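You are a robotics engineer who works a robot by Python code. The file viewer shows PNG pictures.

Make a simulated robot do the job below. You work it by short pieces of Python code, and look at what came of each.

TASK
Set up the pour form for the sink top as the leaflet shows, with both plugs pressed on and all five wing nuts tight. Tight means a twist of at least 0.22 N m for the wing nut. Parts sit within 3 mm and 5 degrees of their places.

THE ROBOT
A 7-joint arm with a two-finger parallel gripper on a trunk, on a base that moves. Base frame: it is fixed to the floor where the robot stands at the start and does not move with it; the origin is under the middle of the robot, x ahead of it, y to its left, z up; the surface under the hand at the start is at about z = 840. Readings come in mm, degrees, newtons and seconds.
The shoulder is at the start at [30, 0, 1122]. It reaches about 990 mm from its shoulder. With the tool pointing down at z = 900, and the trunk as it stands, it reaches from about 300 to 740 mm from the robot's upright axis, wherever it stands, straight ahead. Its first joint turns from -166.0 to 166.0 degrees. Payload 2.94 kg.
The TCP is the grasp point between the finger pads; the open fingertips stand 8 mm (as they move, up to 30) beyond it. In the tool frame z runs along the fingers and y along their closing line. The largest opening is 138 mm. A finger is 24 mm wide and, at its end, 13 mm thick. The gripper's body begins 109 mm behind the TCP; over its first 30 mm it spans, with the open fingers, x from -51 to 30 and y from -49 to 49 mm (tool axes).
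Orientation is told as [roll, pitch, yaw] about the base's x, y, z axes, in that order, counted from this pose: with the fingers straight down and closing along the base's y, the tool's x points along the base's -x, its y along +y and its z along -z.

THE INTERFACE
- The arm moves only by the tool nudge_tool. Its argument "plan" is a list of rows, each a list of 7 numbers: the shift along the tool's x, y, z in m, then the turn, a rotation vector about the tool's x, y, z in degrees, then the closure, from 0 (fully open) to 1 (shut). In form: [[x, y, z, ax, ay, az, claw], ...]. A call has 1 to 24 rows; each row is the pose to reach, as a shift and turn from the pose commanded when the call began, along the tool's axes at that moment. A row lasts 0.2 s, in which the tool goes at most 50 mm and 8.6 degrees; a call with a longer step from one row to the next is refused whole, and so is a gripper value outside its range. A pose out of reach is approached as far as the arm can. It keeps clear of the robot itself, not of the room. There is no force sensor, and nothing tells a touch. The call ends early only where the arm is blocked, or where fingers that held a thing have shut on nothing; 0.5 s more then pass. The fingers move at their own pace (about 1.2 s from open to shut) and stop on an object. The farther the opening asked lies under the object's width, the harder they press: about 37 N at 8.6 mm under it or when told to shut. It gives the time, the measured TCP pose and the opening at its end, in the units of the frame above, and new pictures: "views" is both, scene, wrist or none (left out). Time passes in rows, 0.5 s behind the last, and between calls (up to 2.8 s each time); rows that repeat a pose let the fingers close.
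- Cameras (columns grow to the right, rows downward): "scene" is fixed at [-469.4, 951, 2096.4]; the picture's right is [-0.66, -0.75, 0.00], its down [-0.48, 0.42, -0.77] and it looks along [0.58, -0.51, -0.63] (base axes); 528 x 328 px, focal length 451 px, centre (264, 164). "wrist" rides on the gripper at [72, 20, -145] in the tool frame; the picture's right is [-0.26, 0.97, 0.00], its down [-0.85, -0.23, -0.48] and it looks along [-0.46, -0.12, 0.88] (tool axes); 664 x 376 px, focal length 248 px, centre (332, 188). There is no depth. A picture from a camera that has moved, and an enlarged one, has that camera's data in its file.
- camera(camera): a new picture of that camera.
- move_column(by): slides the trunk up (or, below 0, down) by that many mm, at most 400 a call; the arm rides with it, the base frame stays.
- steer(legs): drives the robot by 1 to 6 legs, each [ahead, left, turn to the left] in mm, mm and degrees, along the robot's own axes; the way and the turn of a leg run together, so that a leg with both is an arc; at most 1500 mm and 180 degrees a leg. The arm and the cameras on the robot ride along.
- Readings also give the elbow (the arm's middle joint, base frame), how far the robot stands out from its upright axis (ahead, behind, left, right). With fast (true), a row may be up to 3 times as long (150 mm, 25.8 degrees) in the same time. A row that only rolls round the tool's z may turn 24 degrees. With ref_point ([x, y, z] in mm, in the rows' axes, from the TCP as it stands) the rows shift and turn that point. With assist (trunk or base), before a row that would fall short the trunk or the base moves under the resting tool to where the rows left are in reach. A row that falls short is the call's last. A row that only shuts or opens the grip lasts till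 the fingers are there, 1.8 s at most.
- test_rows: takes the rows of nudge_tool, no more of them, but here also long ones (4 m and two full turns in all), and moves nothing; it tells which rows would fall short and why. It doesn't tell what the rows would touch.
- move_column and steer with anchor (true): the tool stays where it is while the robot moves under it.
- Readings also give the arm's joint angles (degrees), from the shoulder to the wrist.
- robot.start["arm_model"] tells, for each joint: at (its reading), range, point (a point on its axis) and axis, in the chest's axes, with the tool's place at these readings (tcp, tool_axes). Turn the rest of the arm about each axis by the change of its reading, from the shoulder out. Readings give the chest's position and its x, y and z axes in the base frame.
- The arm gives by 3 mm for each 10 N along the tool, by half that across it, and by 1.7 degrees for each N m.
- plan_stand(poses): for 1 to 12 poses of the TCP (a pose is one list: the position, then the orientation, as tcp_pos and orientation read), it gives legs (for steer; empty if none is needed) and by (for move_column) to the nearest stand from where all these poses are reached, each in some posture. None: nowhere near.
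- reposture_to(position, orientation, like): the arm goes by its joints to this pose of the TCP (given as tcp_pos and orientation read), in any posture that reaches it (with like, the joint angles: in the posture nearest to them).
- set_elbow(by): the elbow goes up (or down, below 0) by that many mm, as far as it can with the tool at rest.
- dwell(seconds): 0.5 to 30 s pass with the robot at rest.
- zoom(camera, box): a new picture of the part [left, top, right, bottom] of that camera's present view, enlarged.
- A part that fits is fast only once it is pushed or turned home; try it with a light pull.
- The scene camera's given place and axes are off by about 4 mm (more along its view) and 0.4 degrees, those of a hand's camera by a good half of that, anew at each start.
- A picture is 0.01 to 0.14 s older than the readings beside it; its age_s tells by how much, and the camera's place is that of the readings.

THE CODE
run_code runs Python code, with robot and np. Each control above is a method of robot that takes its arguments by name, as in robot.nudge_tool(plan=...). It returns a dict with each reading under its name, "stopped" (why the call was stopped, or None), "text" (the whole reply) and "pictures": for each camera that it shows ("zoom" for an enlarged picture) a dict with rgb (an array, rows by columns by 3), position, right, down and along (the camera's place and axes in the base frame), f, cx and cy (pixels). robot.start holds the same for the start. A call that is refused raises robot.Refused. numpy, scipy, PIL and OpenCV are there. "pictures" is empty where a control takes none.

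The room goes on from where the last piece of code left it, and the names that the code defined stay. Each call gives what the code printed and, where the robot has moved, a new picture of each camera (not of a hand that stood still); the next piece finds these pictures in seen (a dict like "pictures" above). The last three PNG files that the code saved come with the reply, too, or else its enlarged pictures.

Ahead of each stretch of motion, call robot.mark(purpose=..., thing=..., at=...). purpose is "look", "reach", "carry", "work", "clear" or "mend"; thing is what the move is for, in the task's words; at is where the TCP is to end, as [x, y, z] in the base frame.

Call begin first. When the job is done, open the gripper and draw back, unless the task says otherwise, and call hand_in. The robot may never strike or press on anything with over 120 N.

Request:
begin()

```text
The code runs in /workdir/runs/start0.
t: 0.0
tcp_pos: [244.5, -243.3, 1221.0]
orientation: [0.0, 0.0, 0.0]
grip_width: 138.0
joint angles: [7.2, -12.3, -34.2, 103.7, -6.9, 86.5, -40.3]
elbow: [-21.4, -13.9, 1483.5]
trunk travel left (down, up): [-342.0, 112.0]
robot x, y, heading: [-1.4, 3.1, 0.1]
stands out: [295.0, 283.0, 283.0, 336.0]
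chest position: [-0.2, 0.0, 1122.1]
chest axes: [[1.0, 0.0, 0.0], [0.0, 1.0, 0.0], [0.0, 0.0, 1.0]]
at 0 s; pictures: scene, wrist
```

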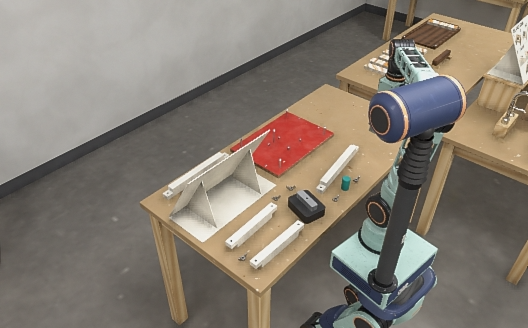

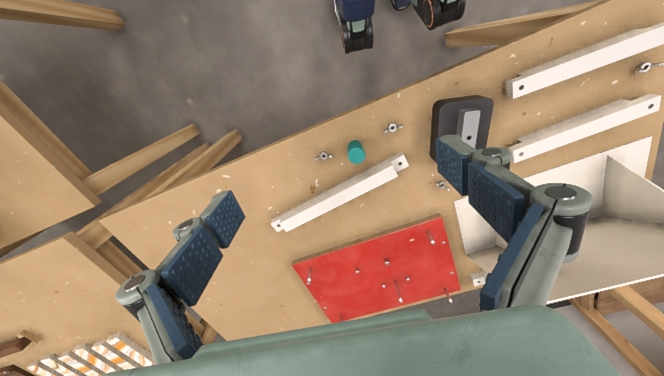

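```python
import pprint
for k,v in robot.start.items():
    if k=='pictures':
        for c,p in v.items():
            print(c,{a:(b if a!='rgb' else b.shape) for a,b in p.items()})
    else: print(k,v)
r=robot.zoom(camera='scene',box=[130,90,390,300])
r=robot.zoom(camera='scene',box=[230,105,345,180])
r=robot.zoom(camera='wrist',box=[280,200,500,330])
```

```text
stopped None
text t: 0.0
tcp_pos: [244.5, -243.3, 1221.0]
orientation: [0.0, 0.0, 0.0]
grip_width: 138.0
joint angles: [7.2, -12.3, -34.2, 103.7, -6.9, 86.5, -40.3]
elbow: [-21.4, -13.9, 1483.5]
trunk travel left (down, up): [-342.0, 112.0]
robot x, y, heading: [-1.4, 3.1, 0.1]
stands out: [295.0, 283.0, 283.0, 336.0]
chest position: [-0.2, 0.0, 1122.1]
chest axes: [[1.0, 0.0, 0.0], [0.0, 1.0, 0.0], [0.0, 0.0, 1.0]]
t 0.0
tcp_pos [244.5, -243.3, 1221.0]
orientation [0.0, 0.0, 0.0]
grip_width 138.0
joint angles [7.2, -12.3, -34.2, 103.7, -6.9, 86.5, -40.3]
elbow [-21.4, -13.9, 1483.5]
trunk travel left (down, up) [-342.0, 112.0]
robot x, y, heading [-1.4, 3.1, 0.1]
stands out [295.0, 283.0, 283.0, 336.0]
chest position [-0.2, 0.0, 1122.1]
chest axes [[1.0, 0.0, 0.0], [0.0, 1.0, 0.0], [0.0, 0.0, 1.0]]
scene {'position': array([-469.4,  951. , 2096.4]), 'right': array([-0.6571, -0.7538,  0.    ]), 'down': array([-0.477 ,  0.4158, -0.7743]), 'along': array([ 0.5837, -0.5088, -0.6328]), 'f': 450.6, 'cx': 264.0, 'cy': 164.0, 'age_s': 0.046, 'rgb': (328, 528, 3)}
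wrist {'position': array([ 173.6, -223.6, 1365.7]), 'right': array([0.2635, 0.9647, 0.002 ]), 'down': array([ 0.8478, -0.2325,  0.4766]), 'along': array([ 0.4602, -0.1238, -0.8791]), 'f': 248.1, 'cx': 332.0, 'cy': 188.0, 'age_s': 0.021, 'rgb': (376, 664, 3)}
arm_model {'at': [7.17, -12.31, -34.17, 103.71, -6.88, 86.54, -40.31], 'range': [[-164.0, 164.0], [-84.0, 118.0], [-147.0, 147.0], [2.0, 147.0], [-164.0, 164.0], [-115.0, 115.0], [-172.0, 172.0]], 'point': [[30.0, 0.0, -140.0], [30.0, 0.0, 0.0], [7.2, 2.9, 105.5], [-21.1, -12.9, 357.8], [63.1, -89.7, 384.9], [244.3, -243.4, 370.6], [244.3, -243.4, 300.6]], 'axis': [[0.0, 0.0, -1.0], [0.1248, 0.9922, 0.0], [-0.2115, 0.0266, 0.977], [0.6477, 0.7525, 0.1197], [0.7613, -0.6457, -0.0602], [0.6468, 0.7626, 0.0001], [0.0002, 0.0, -1.0]], 'slides': [False, False, False, False, False, False, False], 'tcp': [244.3, -243.4, 98.6], 'tool_axes': [[-1.0, 0.0, -0.0002], [0.0, 1.0, 0.0], [0.0002, 0.0, -1.0]]}
at 0 s; pictures: 002_zoom.png, 003_zoom.png, 004_zoom.png
```

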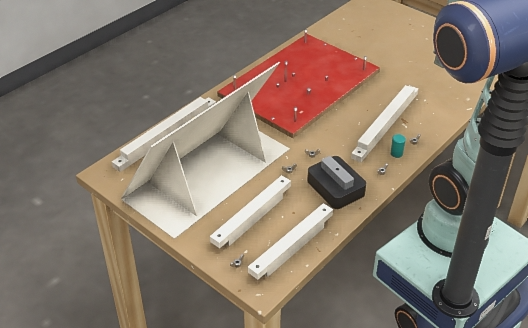

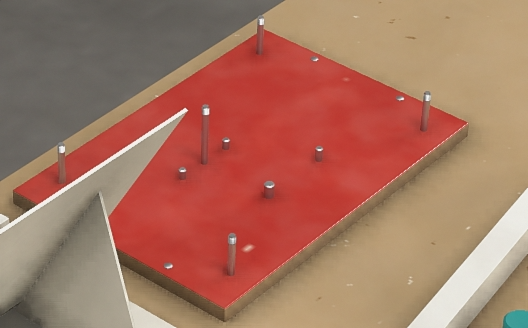

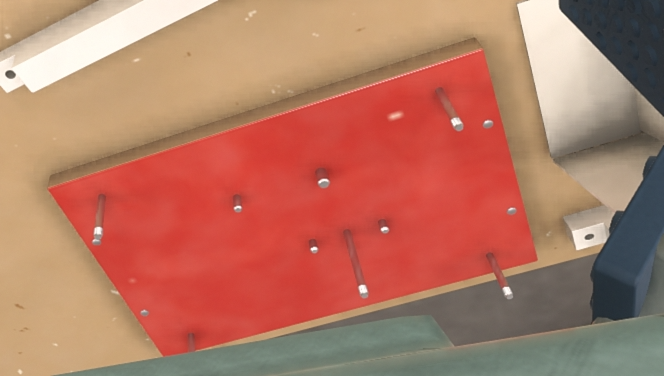

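```python
r=robot.zoom(camera='scene',box=[150,120,290,250])
r=robot.zoom(camera='scene',box=[400,0,528,140])
r=robot.zoom(camera='wrist',box=[440,120,664,320])
```

```text
at 0 s; pictures: 005_zoom.png, 006_zoom.png, 007_zoom.png
```

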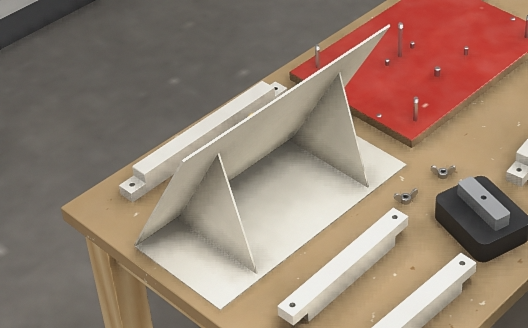

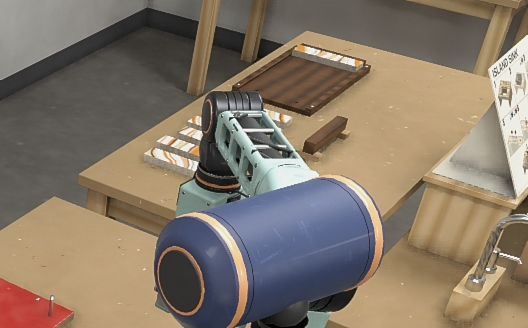

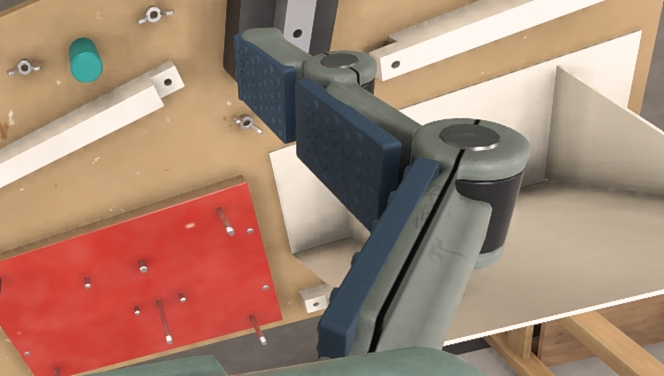

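```python
r=robot.zoom(camera='scene',box=[270,140,375,230])
r=robot.zoom(camera='scene',box=[215,190,325,275])
r=robot.zoom(camera='wrist',box=[300,80,520,220])
```

```text
at 0 s; pictures: 008_zoom.png, 009_zoom.png, 010_zoom.png
```

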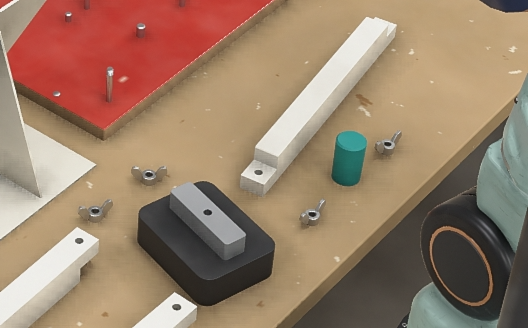

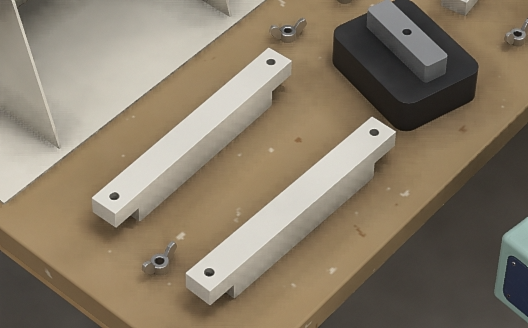

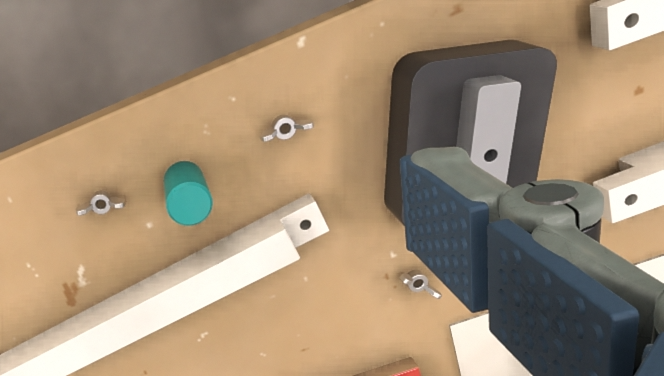

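```python
from PIL import Image
import cv2
from scipy.spatial.transform import Rotation as Rot
def ray(p,u,v):
    d=p['along']+p['right']*(u-p['cx'])/p['f']+p['down']*(v-p['cy'])/p['f']
    return np.array(p['position'],float),d/np.linalg.norm(d)
def onz(p,u,v,z):
    o,d=ray(p,u,v); return o+d*(z-o[2])/d[2]
def proj(p,X):
    d=np.array(X,float)-p['position']; z=d@p['along']
    return np.stack([p['cx']+p['f']*(d@p['right'])/z, p['cy']+p['f']*(d@p['down'])/z],-1)
def tri(obs):
    A=np.zeros((3,3));b=np.zeros(3);rs=[]
    for p,u,v in obs:
        o,d=ray(p,u,v);M=np.eye(3)-np.outer(d,d);A+=M;b+=M@o;rs.append((o,M))
    X=np.linalg.solve(A,b)
    return X,[round(float(np.linalg.norm(M@(X-o))),2) for o,M in rs]
np.set_printoptions(precision=1,suppress=True,linewidth=150)
S0=robot.start['pictures']['scene'];W0=robot.start['pictures']['wrist']
def Z(cam,box):
    return robot.zoom(camera=cam,box=[float(b) for b in box])['pictures']['zoom']
zs=Z('scene',[230,105,345,180]); zw=Z('wrist',[280,200,500,330])
print({a:(b if a!='rgb' else b.shape) for a,b in zs.items()})
print({a:(b if a!='rgb' else b.shape) for a,b in zw.items()})
for n,a,b in [('stud near-left',(232,236),(458,125)),('stud near right',(427,94),(97,238)),('stud far left',(62,145),(508,294)),('centre stud',(206,107),(363,292)),('pin big',(269,184),(323,182)),('pin',(319,148),(237,208)),('pinA',(182,170),(385,229)),('pinB',(226,140),(314,248)),('corner',(226,307),(483,49)),('corner2',(468,122),(49,188))]:
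    print(n,tri([(zs,*a),(zw,*b)]))
for n,a in [('table c1',(140,203)),('c2',(261,292)),('c3',(326,84)),('leaf base',(203,242)),('lb',(276,185)),('lb',(169,217))]:
    print(n,onz(S0,*a,840))
print(onz(W0,100,217,840))
```

```text
{'position': array([-469.4,  951. , 2096.4]), 'right': array([-0.7, -0.8,  0. ]), 'down': array([-0.5,  0.4, -0.8]), 'along': array([ 0.6, -0.5, -0.6]), 'f': 1970.6, 'cx': 161.2, 'cy': 258.0, 'age_s': 0.046, 'rgb': (328, 528, 3)}
{'position': array([ 173.6, -223.6, 1365.7]), 'right': array([0.3, 1. , 0. ]), 'down': array([ 0.8, -0.2,  0.5]), 'along': array([ 0.5, -0.1, -0.9]), 'f': 717.6, 'cx': 164.2, 'cy': -34.7, 'age_s': 0.021, 'rgb': (376, 664, 3)}
stud near-left (array([624.8, -91.3, 897.1]), [5.75, 5.75])
stud near right (array([ 676. , -425.2,  891.3]), [8.52, 8.52])
stud far left (array([850. , -60.5, 900. ]), [6.65, 6.65])
centre stud (array([ 779.3, -197.5,  922. ]), [6.41, 6.41])
pin big (array([ 695.2, -209.9,  862.4]), [6.17, 6.17])
pin (array([ 708.1, -295.8,  861. ]), [6.52, 6.52])
pinA (array([ 775.6, -160.4,  860.5]), [6.77, 6.77])
pinB (array([ 785.6, -232.8,  859.4]), [6.54, 6.54])
corner (array([589.1, -51.2, 851.1]), [5.81, 5.81])
corner2 (array([ 653. , -472.6,  841.6]), [6.3, 6.3])
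table c1 [829.1 474.6 840. ]
c2 [197.4 382.8 840. ]
c3 [ 996.6 -789.9  840. ]
leaf base [497.4 402.5 840. ]
lb [552.4  -6.  840. ]
lb [686.8 428.6 840. ]
[ 372.9 -894.4  840. ]
at 0 s; pictures: 011_zoom.png, 012_zoom.png
```

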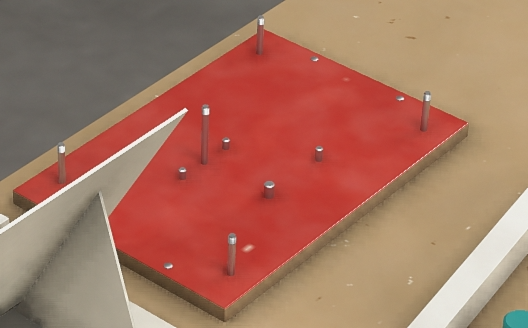

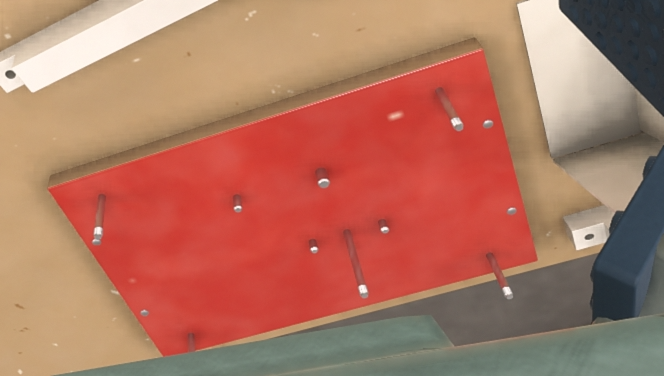

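```python
z1=Z('scene',[270,170,528,328]); z2=Z('scene',[0,0,528,328]); z3=Z('wrist',[0,0,664,376])
Image.fromarray(z1['rgb']).resize((1056,656),Image.LANCZOS).save('a.png')
def mosaic(cam,box,n):
    # returns stitched hi-res picture dict
    l,t,r,b=box
    W,H=(528,328) if cam=='scene' else (664,376)
    base=robot.camera(camera=cam)['pictures'][cam]
    s=n
    out=np.zeros((int((b-t)*s),int((r-l)*s),3),np.uint8)
    tw,th=W/s,H/s
    xs=np.arange(l,r,tw*0.96);ys=np.arange(t,b,th*0.96)
    for x in xs:
        for y in ys:
            x0=max(0,min(x,W-tw));y0=max(0,min(y,H-th))
            p=Z(cam,[x0,y0,x0+tw,y0+th])
            k=base['f']*s/p['f']
            cx=(base['cx']-l)*s;cy=(base['cy']-t)*s
            M=np.array([[k,0,cx-k*p['cx']+0.5*k-0.5],[0,k,cy-k*p['cy']+0.5*k-0.5]])
            w=cv2.warpAffine(p['rgb'],M,(out.shape[1],out.shape[0]),flags=cv2.INTER_LINEAR,borderMode=cv2.BORDER_REPLICATE)
            m=cv2.warpAffine(np.ones(p['rgb'].shape[:2],np.uint8),M,(out.shape[1],out.shape[0]),flags=cv2.INTER_NEAREST)
            out[m>0]=w[m>0]
    q=dict(base);q.update(rgb=out,f=base['f']*s,cx=(base['cx']-l)*s,cy=(base['cy']-t)*s)
    return q
def save(p,name): Image.fromarray(p['rgb'] if isinstance(p,dict) else p).save(name)
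MS0=mosaic('scene',[0,0,528,328],3); save(MS0,'b.png')
MW0=mosaic('wrist',[0,0,664,376],3); save(MW0,'c.png')
```

```text
at 0 s; pictures: a.png, b.png, c.png
```

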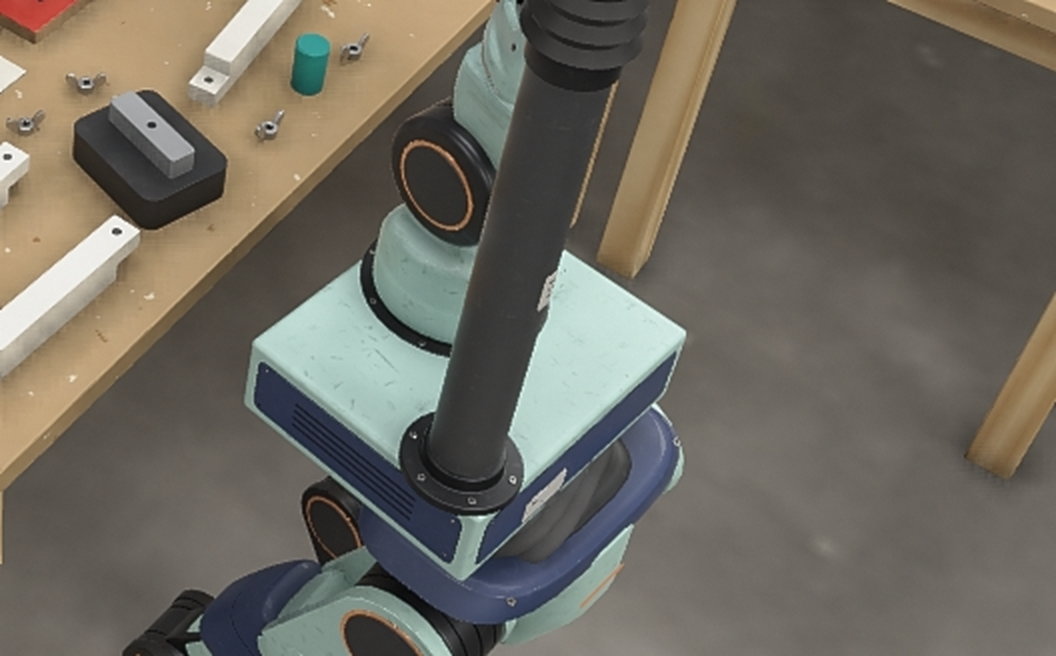

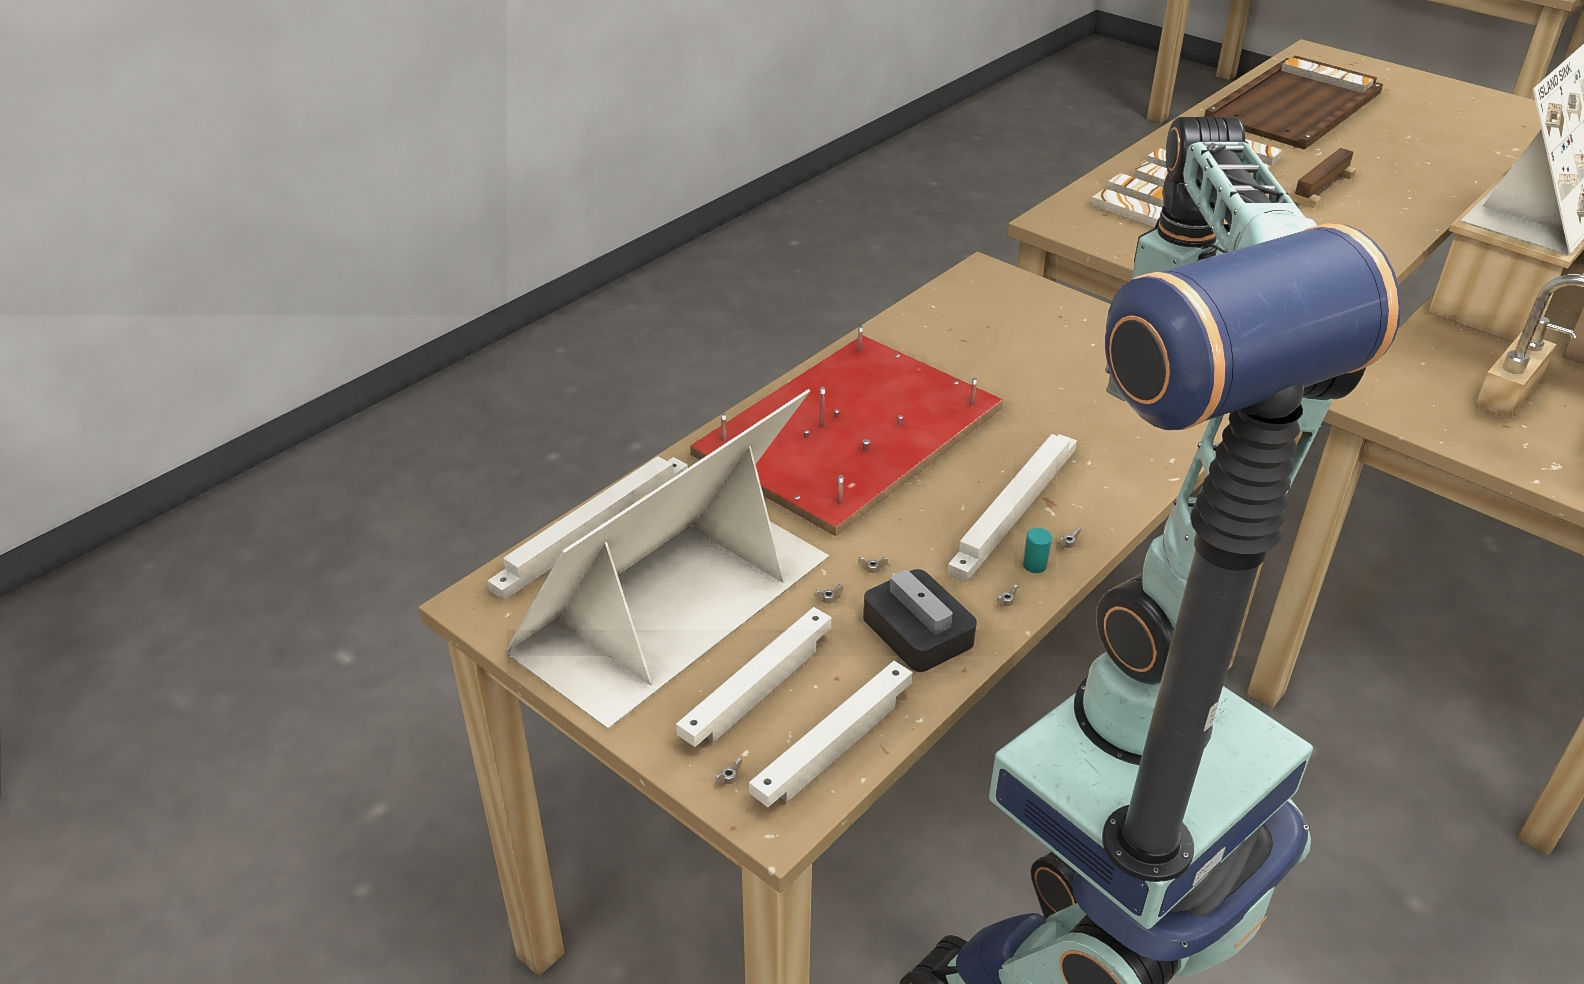

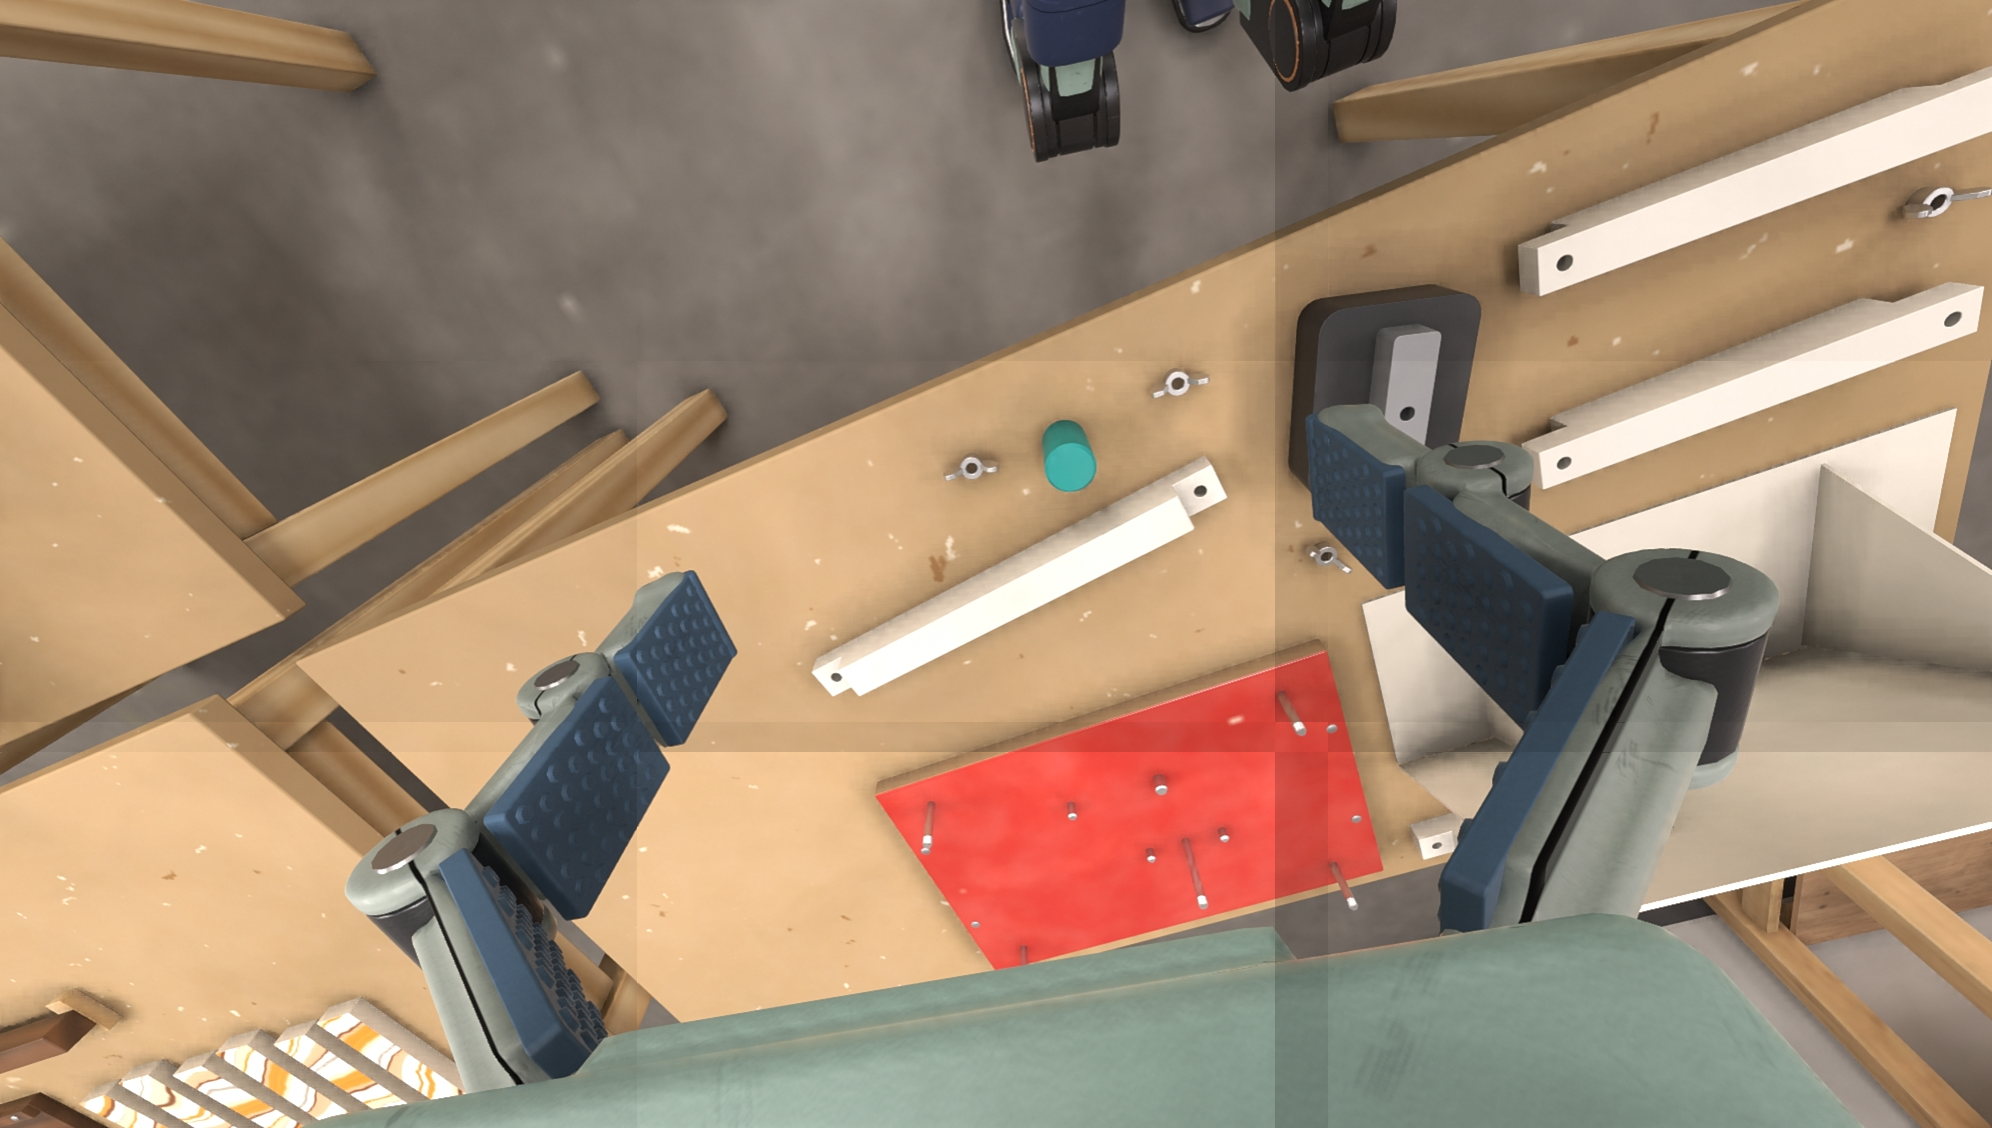

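```python
for z in [800,840,880,900,920,950]:
    print(z,[onz(MS0,*a,z) for a in [(996,755),(1157,880),(1312,748)]])
print('table',[onz(MS0,*a,840) for a in [(420,608),(782,879),(978,252),(1175,505)]])
print('table w',[onz(MW0,*a,840) for a in [(297,664),(1275,237),(1830,2)]])
for z in [1050,1080,1100,1120,1140]:
    print(z,[onz(MS0,*a,z) for a in [(565,551),(808,391)]],[onz(MW0,*a,z) for a in [(1642,910),(1990,828)]])
print('leaf base',[onz(MS0,*a,840) for a in [(508,654),(609,727),(829,555)]],[onz(MW0,*a,840) for a in [(1363,604),(1956,409),(1400,767)]])
print('knee/wheel',[onz(MW0,1080,155,z) for z in [0,100,300,400,500]],[onz(MW0,1340,75,z) for z in [0,100,300,400,500]])
print('wall',[onz(MS0,*a,0) for a in [(0,592),(1097,33)]])
m=mosaic('scene',[290,200,450,328],6); save(m,'a.png')
for x in [700,720,735,745,760]:
  for z in [870,900,950]:
    print(x,z,robot.plan_stand(poses=[[x,0,z,0,0,0]])['text'].replace('\n',' '))
```

```text
800 [array([178.8,  54.7, 800. ]), array([-61. ,  51.9, 800. ]), array([ -69.2, -246.6,  800. ])]
840 [array([158.8,  82.3, 840. ]), array([-73.6,  79.7, 840. ]), array([ -81.6, -209.6,  840. ])]
880 [array([138.8, 110. , 880. ]), array([-86.2, 107.4, 880. ]), array([ -93.9, -172.7,  880. ])]
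900 [array([128.8, 123.8, 900. ]), array([-92.5, 121.3, 900. ]), array([-100.1, -154.2,  900. ])]
920 [array([118.8, 137.7, 920. ]), array([-98.8, 135.1, 920. ]), array([-106.3, -135.7,  920. ])]
950 [array([103.8, 158.4, 950. ]), array([-108.2,  155.9,  950. ]), array([-115.5, -108. ,  950. ])]
table [array([830.8, 473.6, 840. ]), array([195.2, 386.1, 840. ]), array([ 996.6, -789.9,  840. ]), array([ 301.7, -458.7,  840. ])]
table w [array([ 383.8, -906.4,  840. ]), array([263.7, -59.3, 840. ]), array([222.6, 257.9, 840. ])]
1050 [array([ 587.4,  379.5, 1050. ]), array([ 643.6,  -47.8, 1050. ])] [array([ 695. ,   67.8, 1050. ]), array([ 670.2,  259.3, 1050. ])]
1080 [array([ 557.1,  395.9, 1080. ]), array([ 611.7,  -19.2, 1080. ])] [array([ 645.4,   40.1, 1080. ]), array([ 623. ,  213.4, 1080. ])]
1100 [array([ 536.9,  406.8, 1100. ]), array([ 590.5,   -0.1, 1100. ])] [array([ 612.4,   21.7, 1100. ]), array([ 591.6,  182.8, 1100. ])]
1120 [array([ 516.7,  417.7, 1120. ]), array([ 569.2,   19. , 1120. ])] [array([ 579.4,    3.2, 1120. ]), array([ 560.1,  152.2, 1120. ])]
1140 [array([ 496.5,  428.6, 1140. ]), array([ 547.9,   38.1, 1140. ])] [array([ 546.3,  -15.2, 1140. ]), array([ 528.7,  121.7, 1140. ])]
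leaf base [array([681.4, 430.5, 840. ]), array([496.1, 403.4, 840. ]), array([551.5,  -7.1, 840. ])] [array([565.6, -14.3, 840. ]), array([509.5, 406.1, 840. ]), array([760. ,  12.8, 840. ])]
knee/wheel [array([202.4, -88.5,   0. ]), array([200.3, -98.4, 100. ]), array([ 196.1, -118.2,  300. ]), array([ 194. , -128.1,  400. ]), array([ 191.9, -138. ,  500. ])] [array([202.2, 320.7,   0. ]), array([200.1, 280.9, 100. ]), array([196. , 201.2, 300. ]), array([193.9, 161.3, 400. ]), array([191.8, 121.4, 500. ])]
wall [array([2366.2,  840.4,    0. ]), array([ 2916.5, -3696.8,     0. ])]
700 870 legs: [[150.0, -75.0, 0.0]] by: -200.0
700 900 legs: [[75.0, 0.0, 0.0]] by: 0.0
700 950 legs: [[75.0, 0.0, 0.0]] by: 100.0
720 870 legs: [[225.0, -75.0, 0.0]] by: -300.0
720 900 legs: [[75.0, 0.0, 0.0]] by: 0.0
720 950 legs: [[75.0, 0.0, 0.0]] by: 100.0
735 870 legs: [[225.0, -75.0, 0.0]] by: -300.0
735 900 legs: [[300.0, 0.0, 0.0], [0.0, 0.0, 15.0]] by: -300.0
735 950 legs: [[300.0, 0.0, 0.0], [0.0, 0.0, 15.0]] by: -300.0
745 870 legs: [[300.0, -225.0, 0.0]] by: -300.0
745 900 legs: [[300.0, 0.0, 0.0], [0.0, 0.0, 15.0]] by: -300.0
745 950 legs: [[300.0, 0.0, 0.0], [0.0, 0.0, 15.0]] by: -300.0
760 870 legs: [[300.0, 0.0, 0.0], [0.0, 0.0, 15.0]] by: -300.0
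760 900 legs: [[300.0, 0.0, 0.0], [0.0, 0.0, 15.0]] by: -300.0
760 950 legs: [[300.0, 0.0, 0.0], [0.0, 0.0, 15.0]] by: -300.0
at 0 s; pictures: scene, wrist, a.png
```

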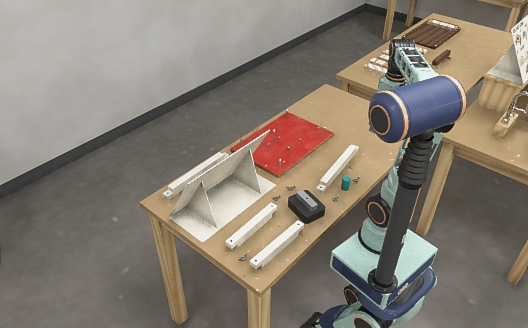

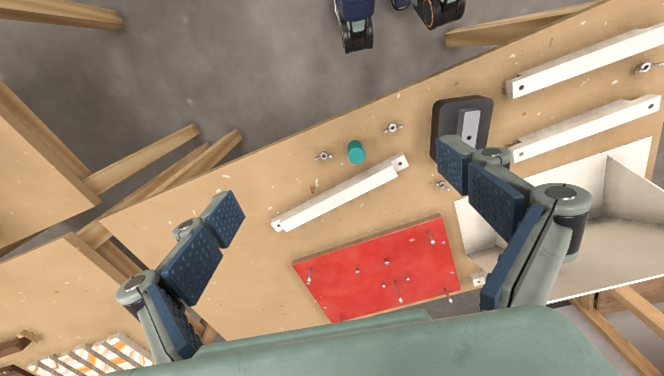

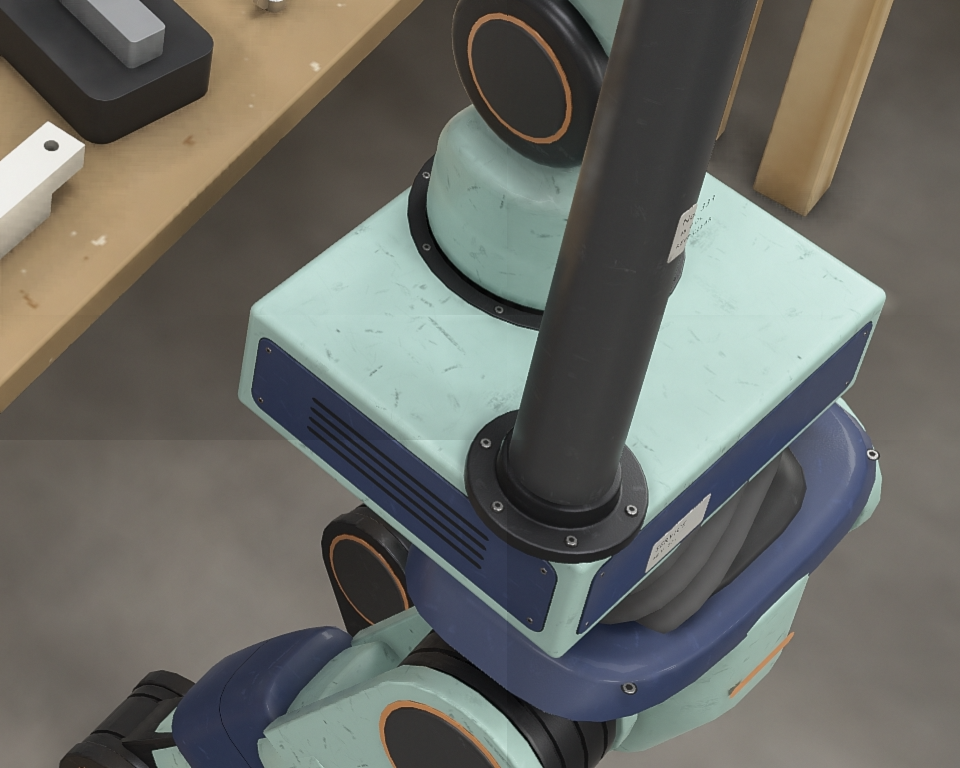

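```python
z=Z('wrist',[540,270,664,376])
print([onz(MW0,*a,0) for a in [(1710,900),(1660,915),(1340,115)]])
print([onz(MS0,*a,0) for a in [(540,970),(0,984),(400,984),(700,984),(1270,700),(1545,850)]])
th=np.radians(7.6);U=np.array([np.cos(th),np.sin(th),0]);V=np.array([-np.sin(th),np.cos(th),0])
def uv(X): return np.array([X@U,X@V,X[2]])
def xy(u,v,z=0): return U*u+V*v+np.array([0,0,z])
for n,a,z in [('tc',(420,608),840),('tc',(782,879),840),('tc',(978,252),840),('farrail',(503,579),855),('farrail',(674,465),855),('nearrail',(963,562),855),('up1',(693,722),870),('up1',(815,618),870),('up2',(767,782),870),('up2',(895,673),870),('nutA',(872,563),850),('nutB',(829,593),850),('nutC',(1008,597),850),('nutD',(1070,538),850),('nutE',(729,773),850),('plug',(1038,536),890),('core',(921,595),895)]:
    print(n,onz(MS0,*a,z),uv(onz(MS0,*a,z)))
```

```text
[array([2433.9, 1213.6,    0. ]), array([2465.4, 1089. ,    0. ]), array([256.3, 318. ,   0. ])]
[array([773.6, 439.4,   0. ]), array([1353. , 1143.9,    0. ]), array([907.3, 632.7,   0. ]), array([573.1, 249.2,   0. ]), array([  305.5, -1032.3,     0. ]), array([ -240.8, -1097.2,     0. ])]
tc [830.8 473.6 840. ] [886.1 359.6 840. ]
tc [195.2 386.1 840. ] [244.6 356.9 840. ]
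tc [ 996.6 -789.9  840. ] [ 883.4 -914.8  840. ]
farrail [791.7 367.5 855. ] [833.4 259.5 855. ]
farrail [838.9  43.5 855. ] [837.2 -67.9 855. ]
nearrail [ 408.5 -123.9  855. ] [ 388.6 -176.8  855. ]
up1 [413.9 336.9 870. ] [454.8 279.2 870. ]
up1 [449.2 111.  870. ] [460.   50.6 870. ]
up2 [288.2 328.3 870. ] [329.1 287.3 870. ]
up2 [312.9 100.8 870. ] [323.4  58.5 870. ]
nutA [492.5 -32.8 850. ] [483.9 -97.6 850. ]
nutB [487.2  51.6 850. ] [489.8 -13.3 850. ]
nutC [ 325.  -122.7  850. ] [ 305.9 -164.6  850. ]
nutD [ 348.1 -277.5  850. ] [ 308.4 -321.1  850. ]
nutE [339.5 342.9 850. ] [381.9 295.  850. ]
plug [ 353.1 -208.5  890. ] [ 322.4 -253.4  890. ]
core [372.3  -2.5 895. ] [368.7 -51.7 895. ]
at 0 s; pictures: 073_zoom.png
```

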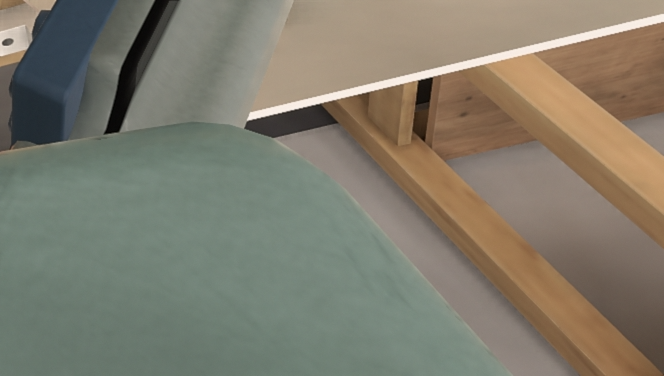

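```python
last=robot.start
def upd(r,show=True):
    global last
    last=r
    if show: print('t',r['t'],'tcp',r['tcp_pos'],r['orientation'],'w',r['grip_width'],'q',r['joint angles'],'base',r['robot x, y, heading'],'trunk',r['trunk travel left (down, up)'],'STOP:',r['stopped'])
    return r
def wrap(a): return (a+180)%360-180
def legs_to(way):
    x,y,h=last['robot x, y, heading'];L=[]
    for u,v,hh in way:
        P=xy(u,v);hh=hh+7.6
        d=np.array([P[0]-x,P[1]-y]);t=wrap(hh-h)
        a=np.radians(h+t/2);s=np.sinc(np.radians(t/2)/np.pi)
        L.append([float((d[0]*np.cos(a)+d[1]*np.sin(a))/s),float((-d[0]*np.sin(a)+d[1]*np.cos(a))/s),float(t)])
        x,y,h=P[0],P[1],hh
    return L
robot.mark(purpose='look',thing='leaflet',at=[900,250,1221])
L=legs_to([(-130,160,90)]);print(L)
r=upd(robot.steer(legs=L));print(r['text'])
```

```text
[[7.17844778565443, 229.6367198833551, 97.5]]
t 5.4 tcp [63.0, 410.4, 1220.8] [-0.1, -0.1, 97.1] w 138.0 q [-8.2, -15.4, -45.2, 103.7, -10.9, 87.3, -35.4] base [-144.6, 137.9, 97.1] trunk [-342.0, 112.0] STOP: None
t: 5.4
tcp_pos: [63.0, 410.4, 1220.8]
orientation: [-0.1, -0.1, 97.1]
grip_width: 138.0
joint angles: [-8.2, -15.4, -45.2, 103.7, -10.9, 87.3, -35.4]
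elbow: [-110.8, 104.7, 1475.5]
trunk travel left (down, up): [-342.0, 112.0]
robot x, y, heading: [-144.6, 137.9, 97.1]
stands out: [295.0, 283.0, 283.0, 337.0]
chest position: [-148.2, 138.1, 1121.4]
chest axes: [[-0.1243, 0.9922, 0.0], [-0.9922, -0.1243, 0.0002], [0.0002, 0.0, 1.0]]
cut short: leg 1
at 5 s; pictures: scene, wrist
```

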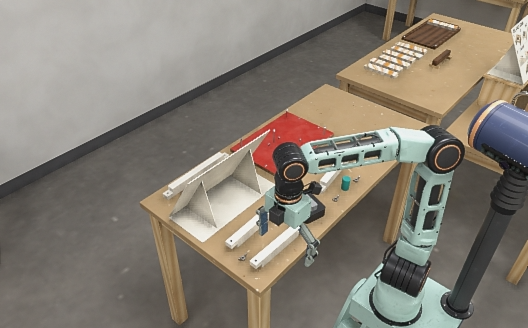

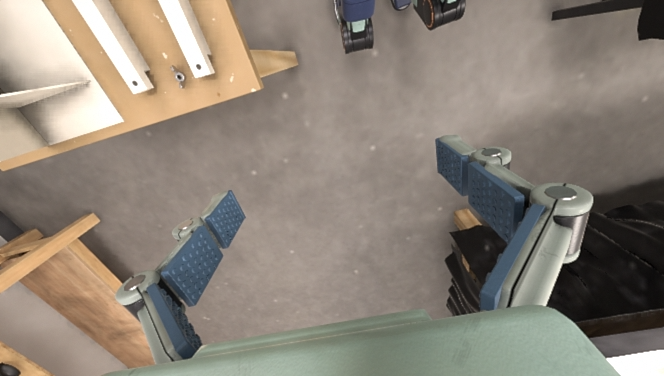

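```python
W=seen['wrist']
for a in [(553,15),(455,213),(450,235),(590,213),(660,187),(95,215),(298,58),(150,360),(300,320),(20,240)]:
    print(a,uv(onz(W,*a,0)),uv(onz(W,*a,840)))
MW1=mosaic('wrist',[0,0,664,376],2); save(MW1,'a.png')
MW1b=mosaic('wrist',[80,0,270,110],6); save(MW1b,'b.png')
MS1=mosaic('scene',[130,70,420,300],6); save(MS1,'c.png')
```

```text
(553, 15) [-914.2  448.6    0. ] [-291.8  373.2  840. ]
(455, 213) [-439.7 1441.     0. ] [-109.2  755.2  840. ]
(450, 235) [-398.4 1621.4    0. ] [-93.3 824.7 840. ]
(590, 213) [-1302.9  1683.1     0. ] [-441.5  848.4  840. ]
(660, 187) [-1684.9  1586.7     0. ] [-588.5  811.3  840. ]
(95, 215) [1865.4  811.1    0. ] [778.1 512.8 840. ]
(298, 58) [260.4 300.3   0. ] [160.3 316.2 840. ]
(150, 360) [2575.4 2433.7    0. ] [1051.4 1137.4  840. ]
(300, 320) [ 920.9 2235.2    0. ] [ 414.6 1060.9  840. ]
(20, 240) [2523.8  847.6    0. ] [1031.6  526.8  840. ]
at 5 s; pictures: a.png, b.png, c.png
```

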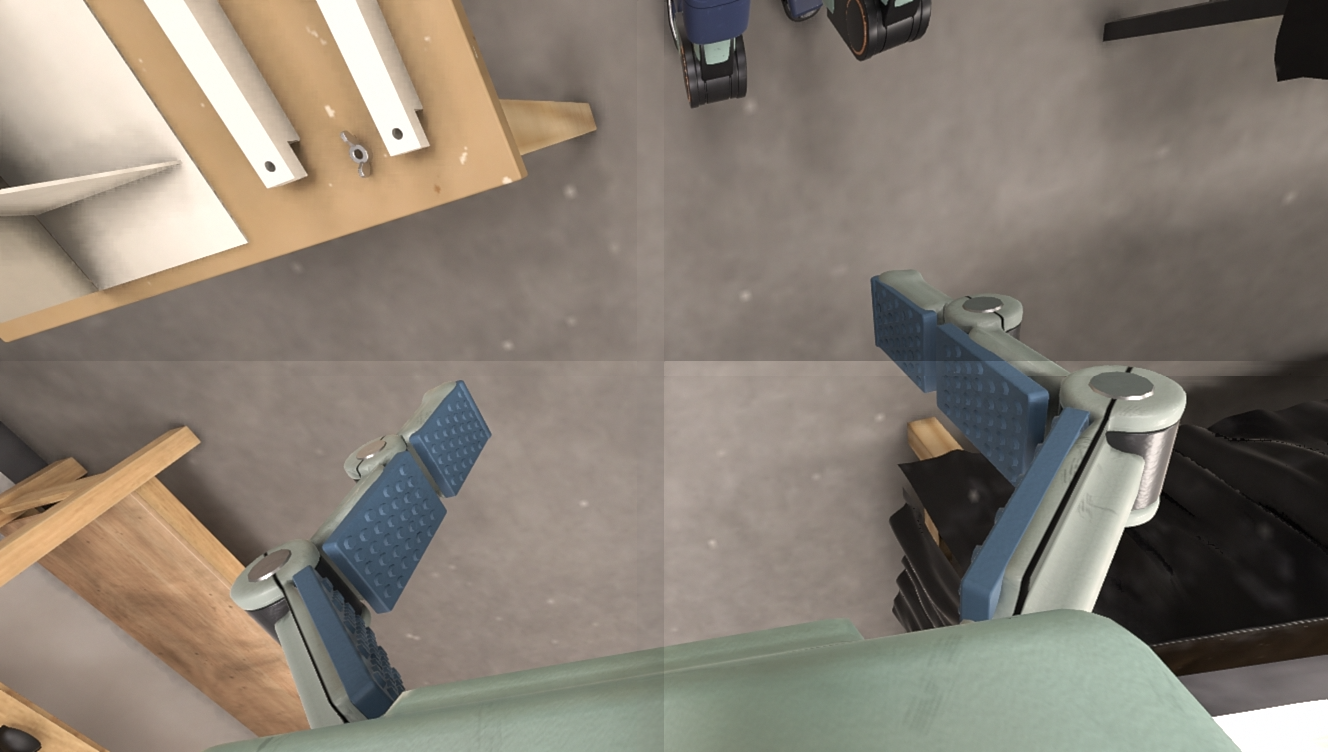

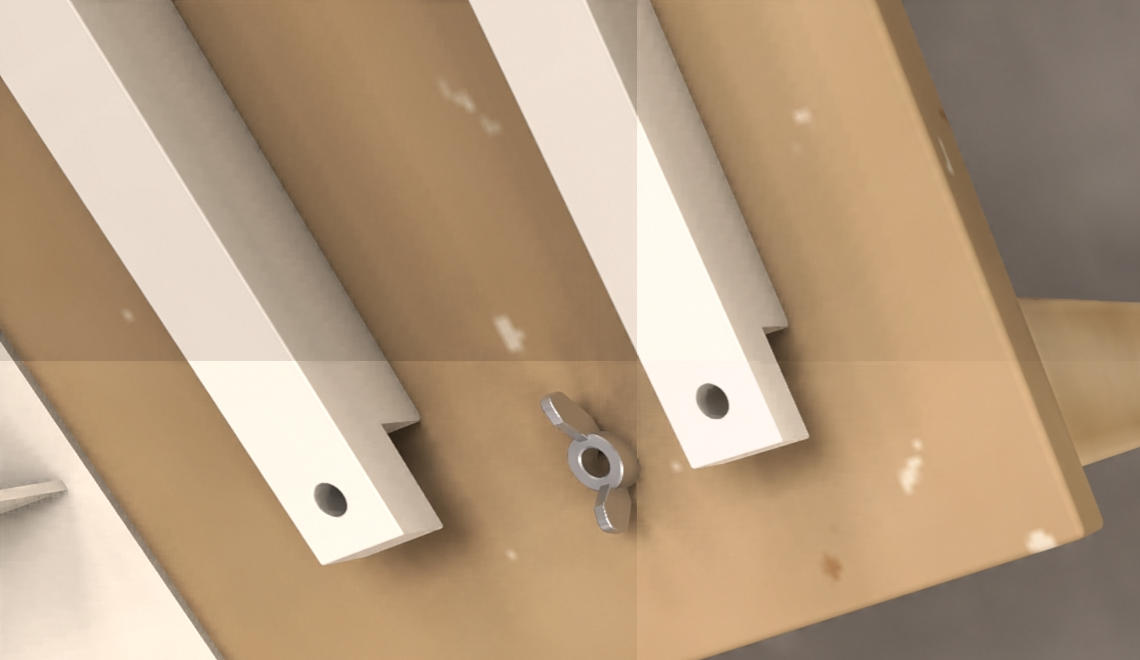

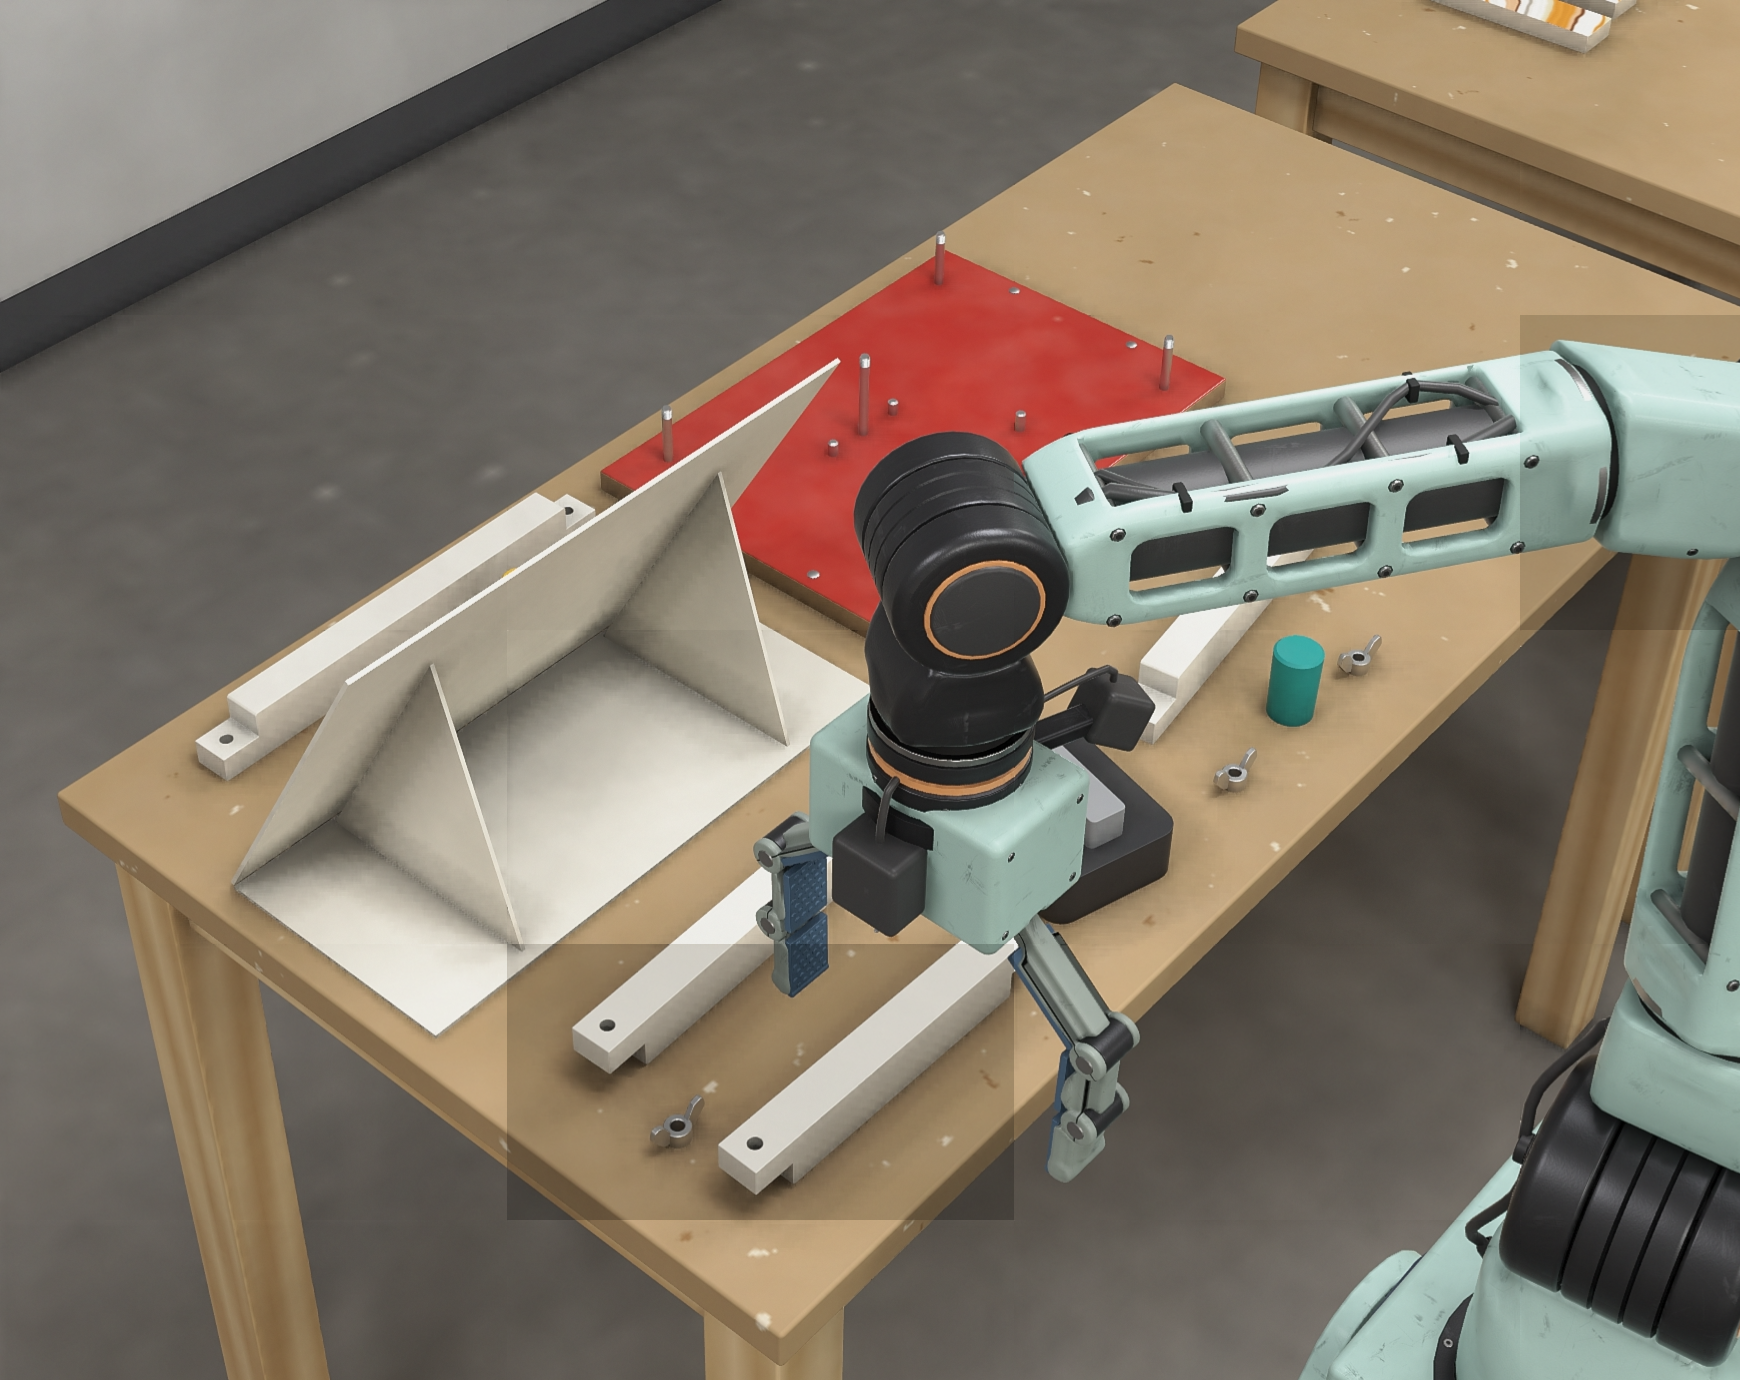

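```python
L=legs_to([(-120,400,90),(240,760,0),(870,760,0),(1260,370,-90),(1150,-150,-180)]);print(np.array(L))
robot.mark(purpose='look',thing='leaflet',at=[float(a) for a in xy(906,93,1221)])
r=upd(robot.steer(legs=L));print(r['text'])
```

```text
[[244.2  -4.    0.5]
 [565.5   0.  -90. ]
 [630.    0.    0. ]
 [612.6   0.  -90. ]
 [494.8 322.  -90. ]]
t 22.0 tcp [874.3, 210.8, 1221.2] [0.0, 0.0, -174.0] w 138.0 q [-8.2, -15.4, -45.2, 103.7, -10.9, 87.3, -35.5] base [1146.0, -6.3, -173.9] trunk [-342.0, 112.0] STOP: None
t: 22.0
tcp_pos: [874.3, 210.8, 1221.2]
orientation: [0.0, 0.0, -174.0]
grip_width: 138.0
joint angles: [-8.2, -15.4, -45.2, 103.7, -10.9, 87.3, -35.5]
elbow: [1177.9, 31.4, 1473.6]
trunk travel left (down, up): [-342.0, 112.0]
robot x, y, heading: [1146.0, -6.3, -173.9]
stands out: [295.0, 283.0, 283.0, 336.0]
chest position: [1142.9, -5.9, 1120.6]
chest axes: [[-0.9946, -0.1042, -0.0001], [0.1042, -0.9946, 0.0], [-0.0001, 0.0, 1.0]]
cut short: leg 2, 4, 5
at 22 s; pictures: scene, wrist
```

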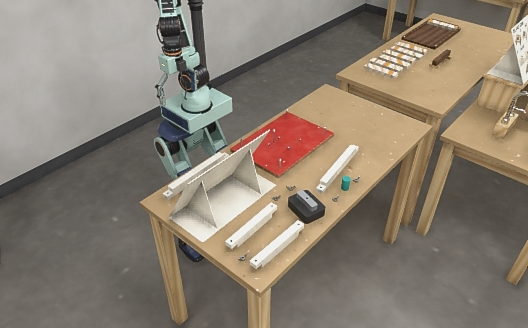

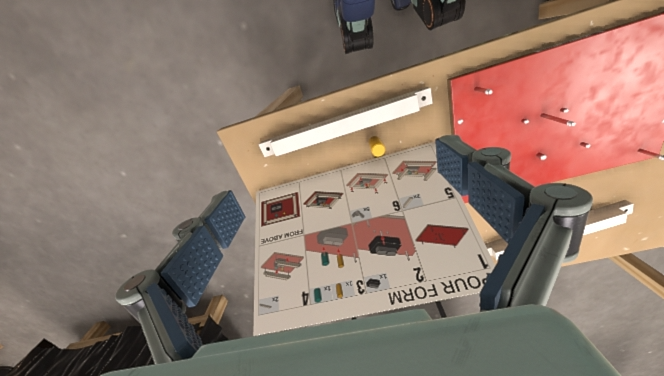

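```python
ML=mosaic('wrist',[240,130,510,345],6)
MW2=mosaic('wrist',[230,10,664,270],6)
src=np.float32([[(494-240)*6,(286-130)*6],[(253-240)*6,(336-130)*6],[(256-240)*6,(188-130)*6],[(431-240)*6,(141-130)*6]])
H=cv2.getPerspectiveTransform(src,np.float32([[20,20],[1900,20],[1900,1350],[20,1350]]))
LF=cv2.warpPerspective(ML['rgb'],H,(1920,1370),flags=cv2.INTER_CUBIC)
save(LF,'a.png'); save(MW2,'b.png')
MS2=mosaic('scene',[130,70,440,300],6)
```

```text
at 22 s; pictures: a.png
```

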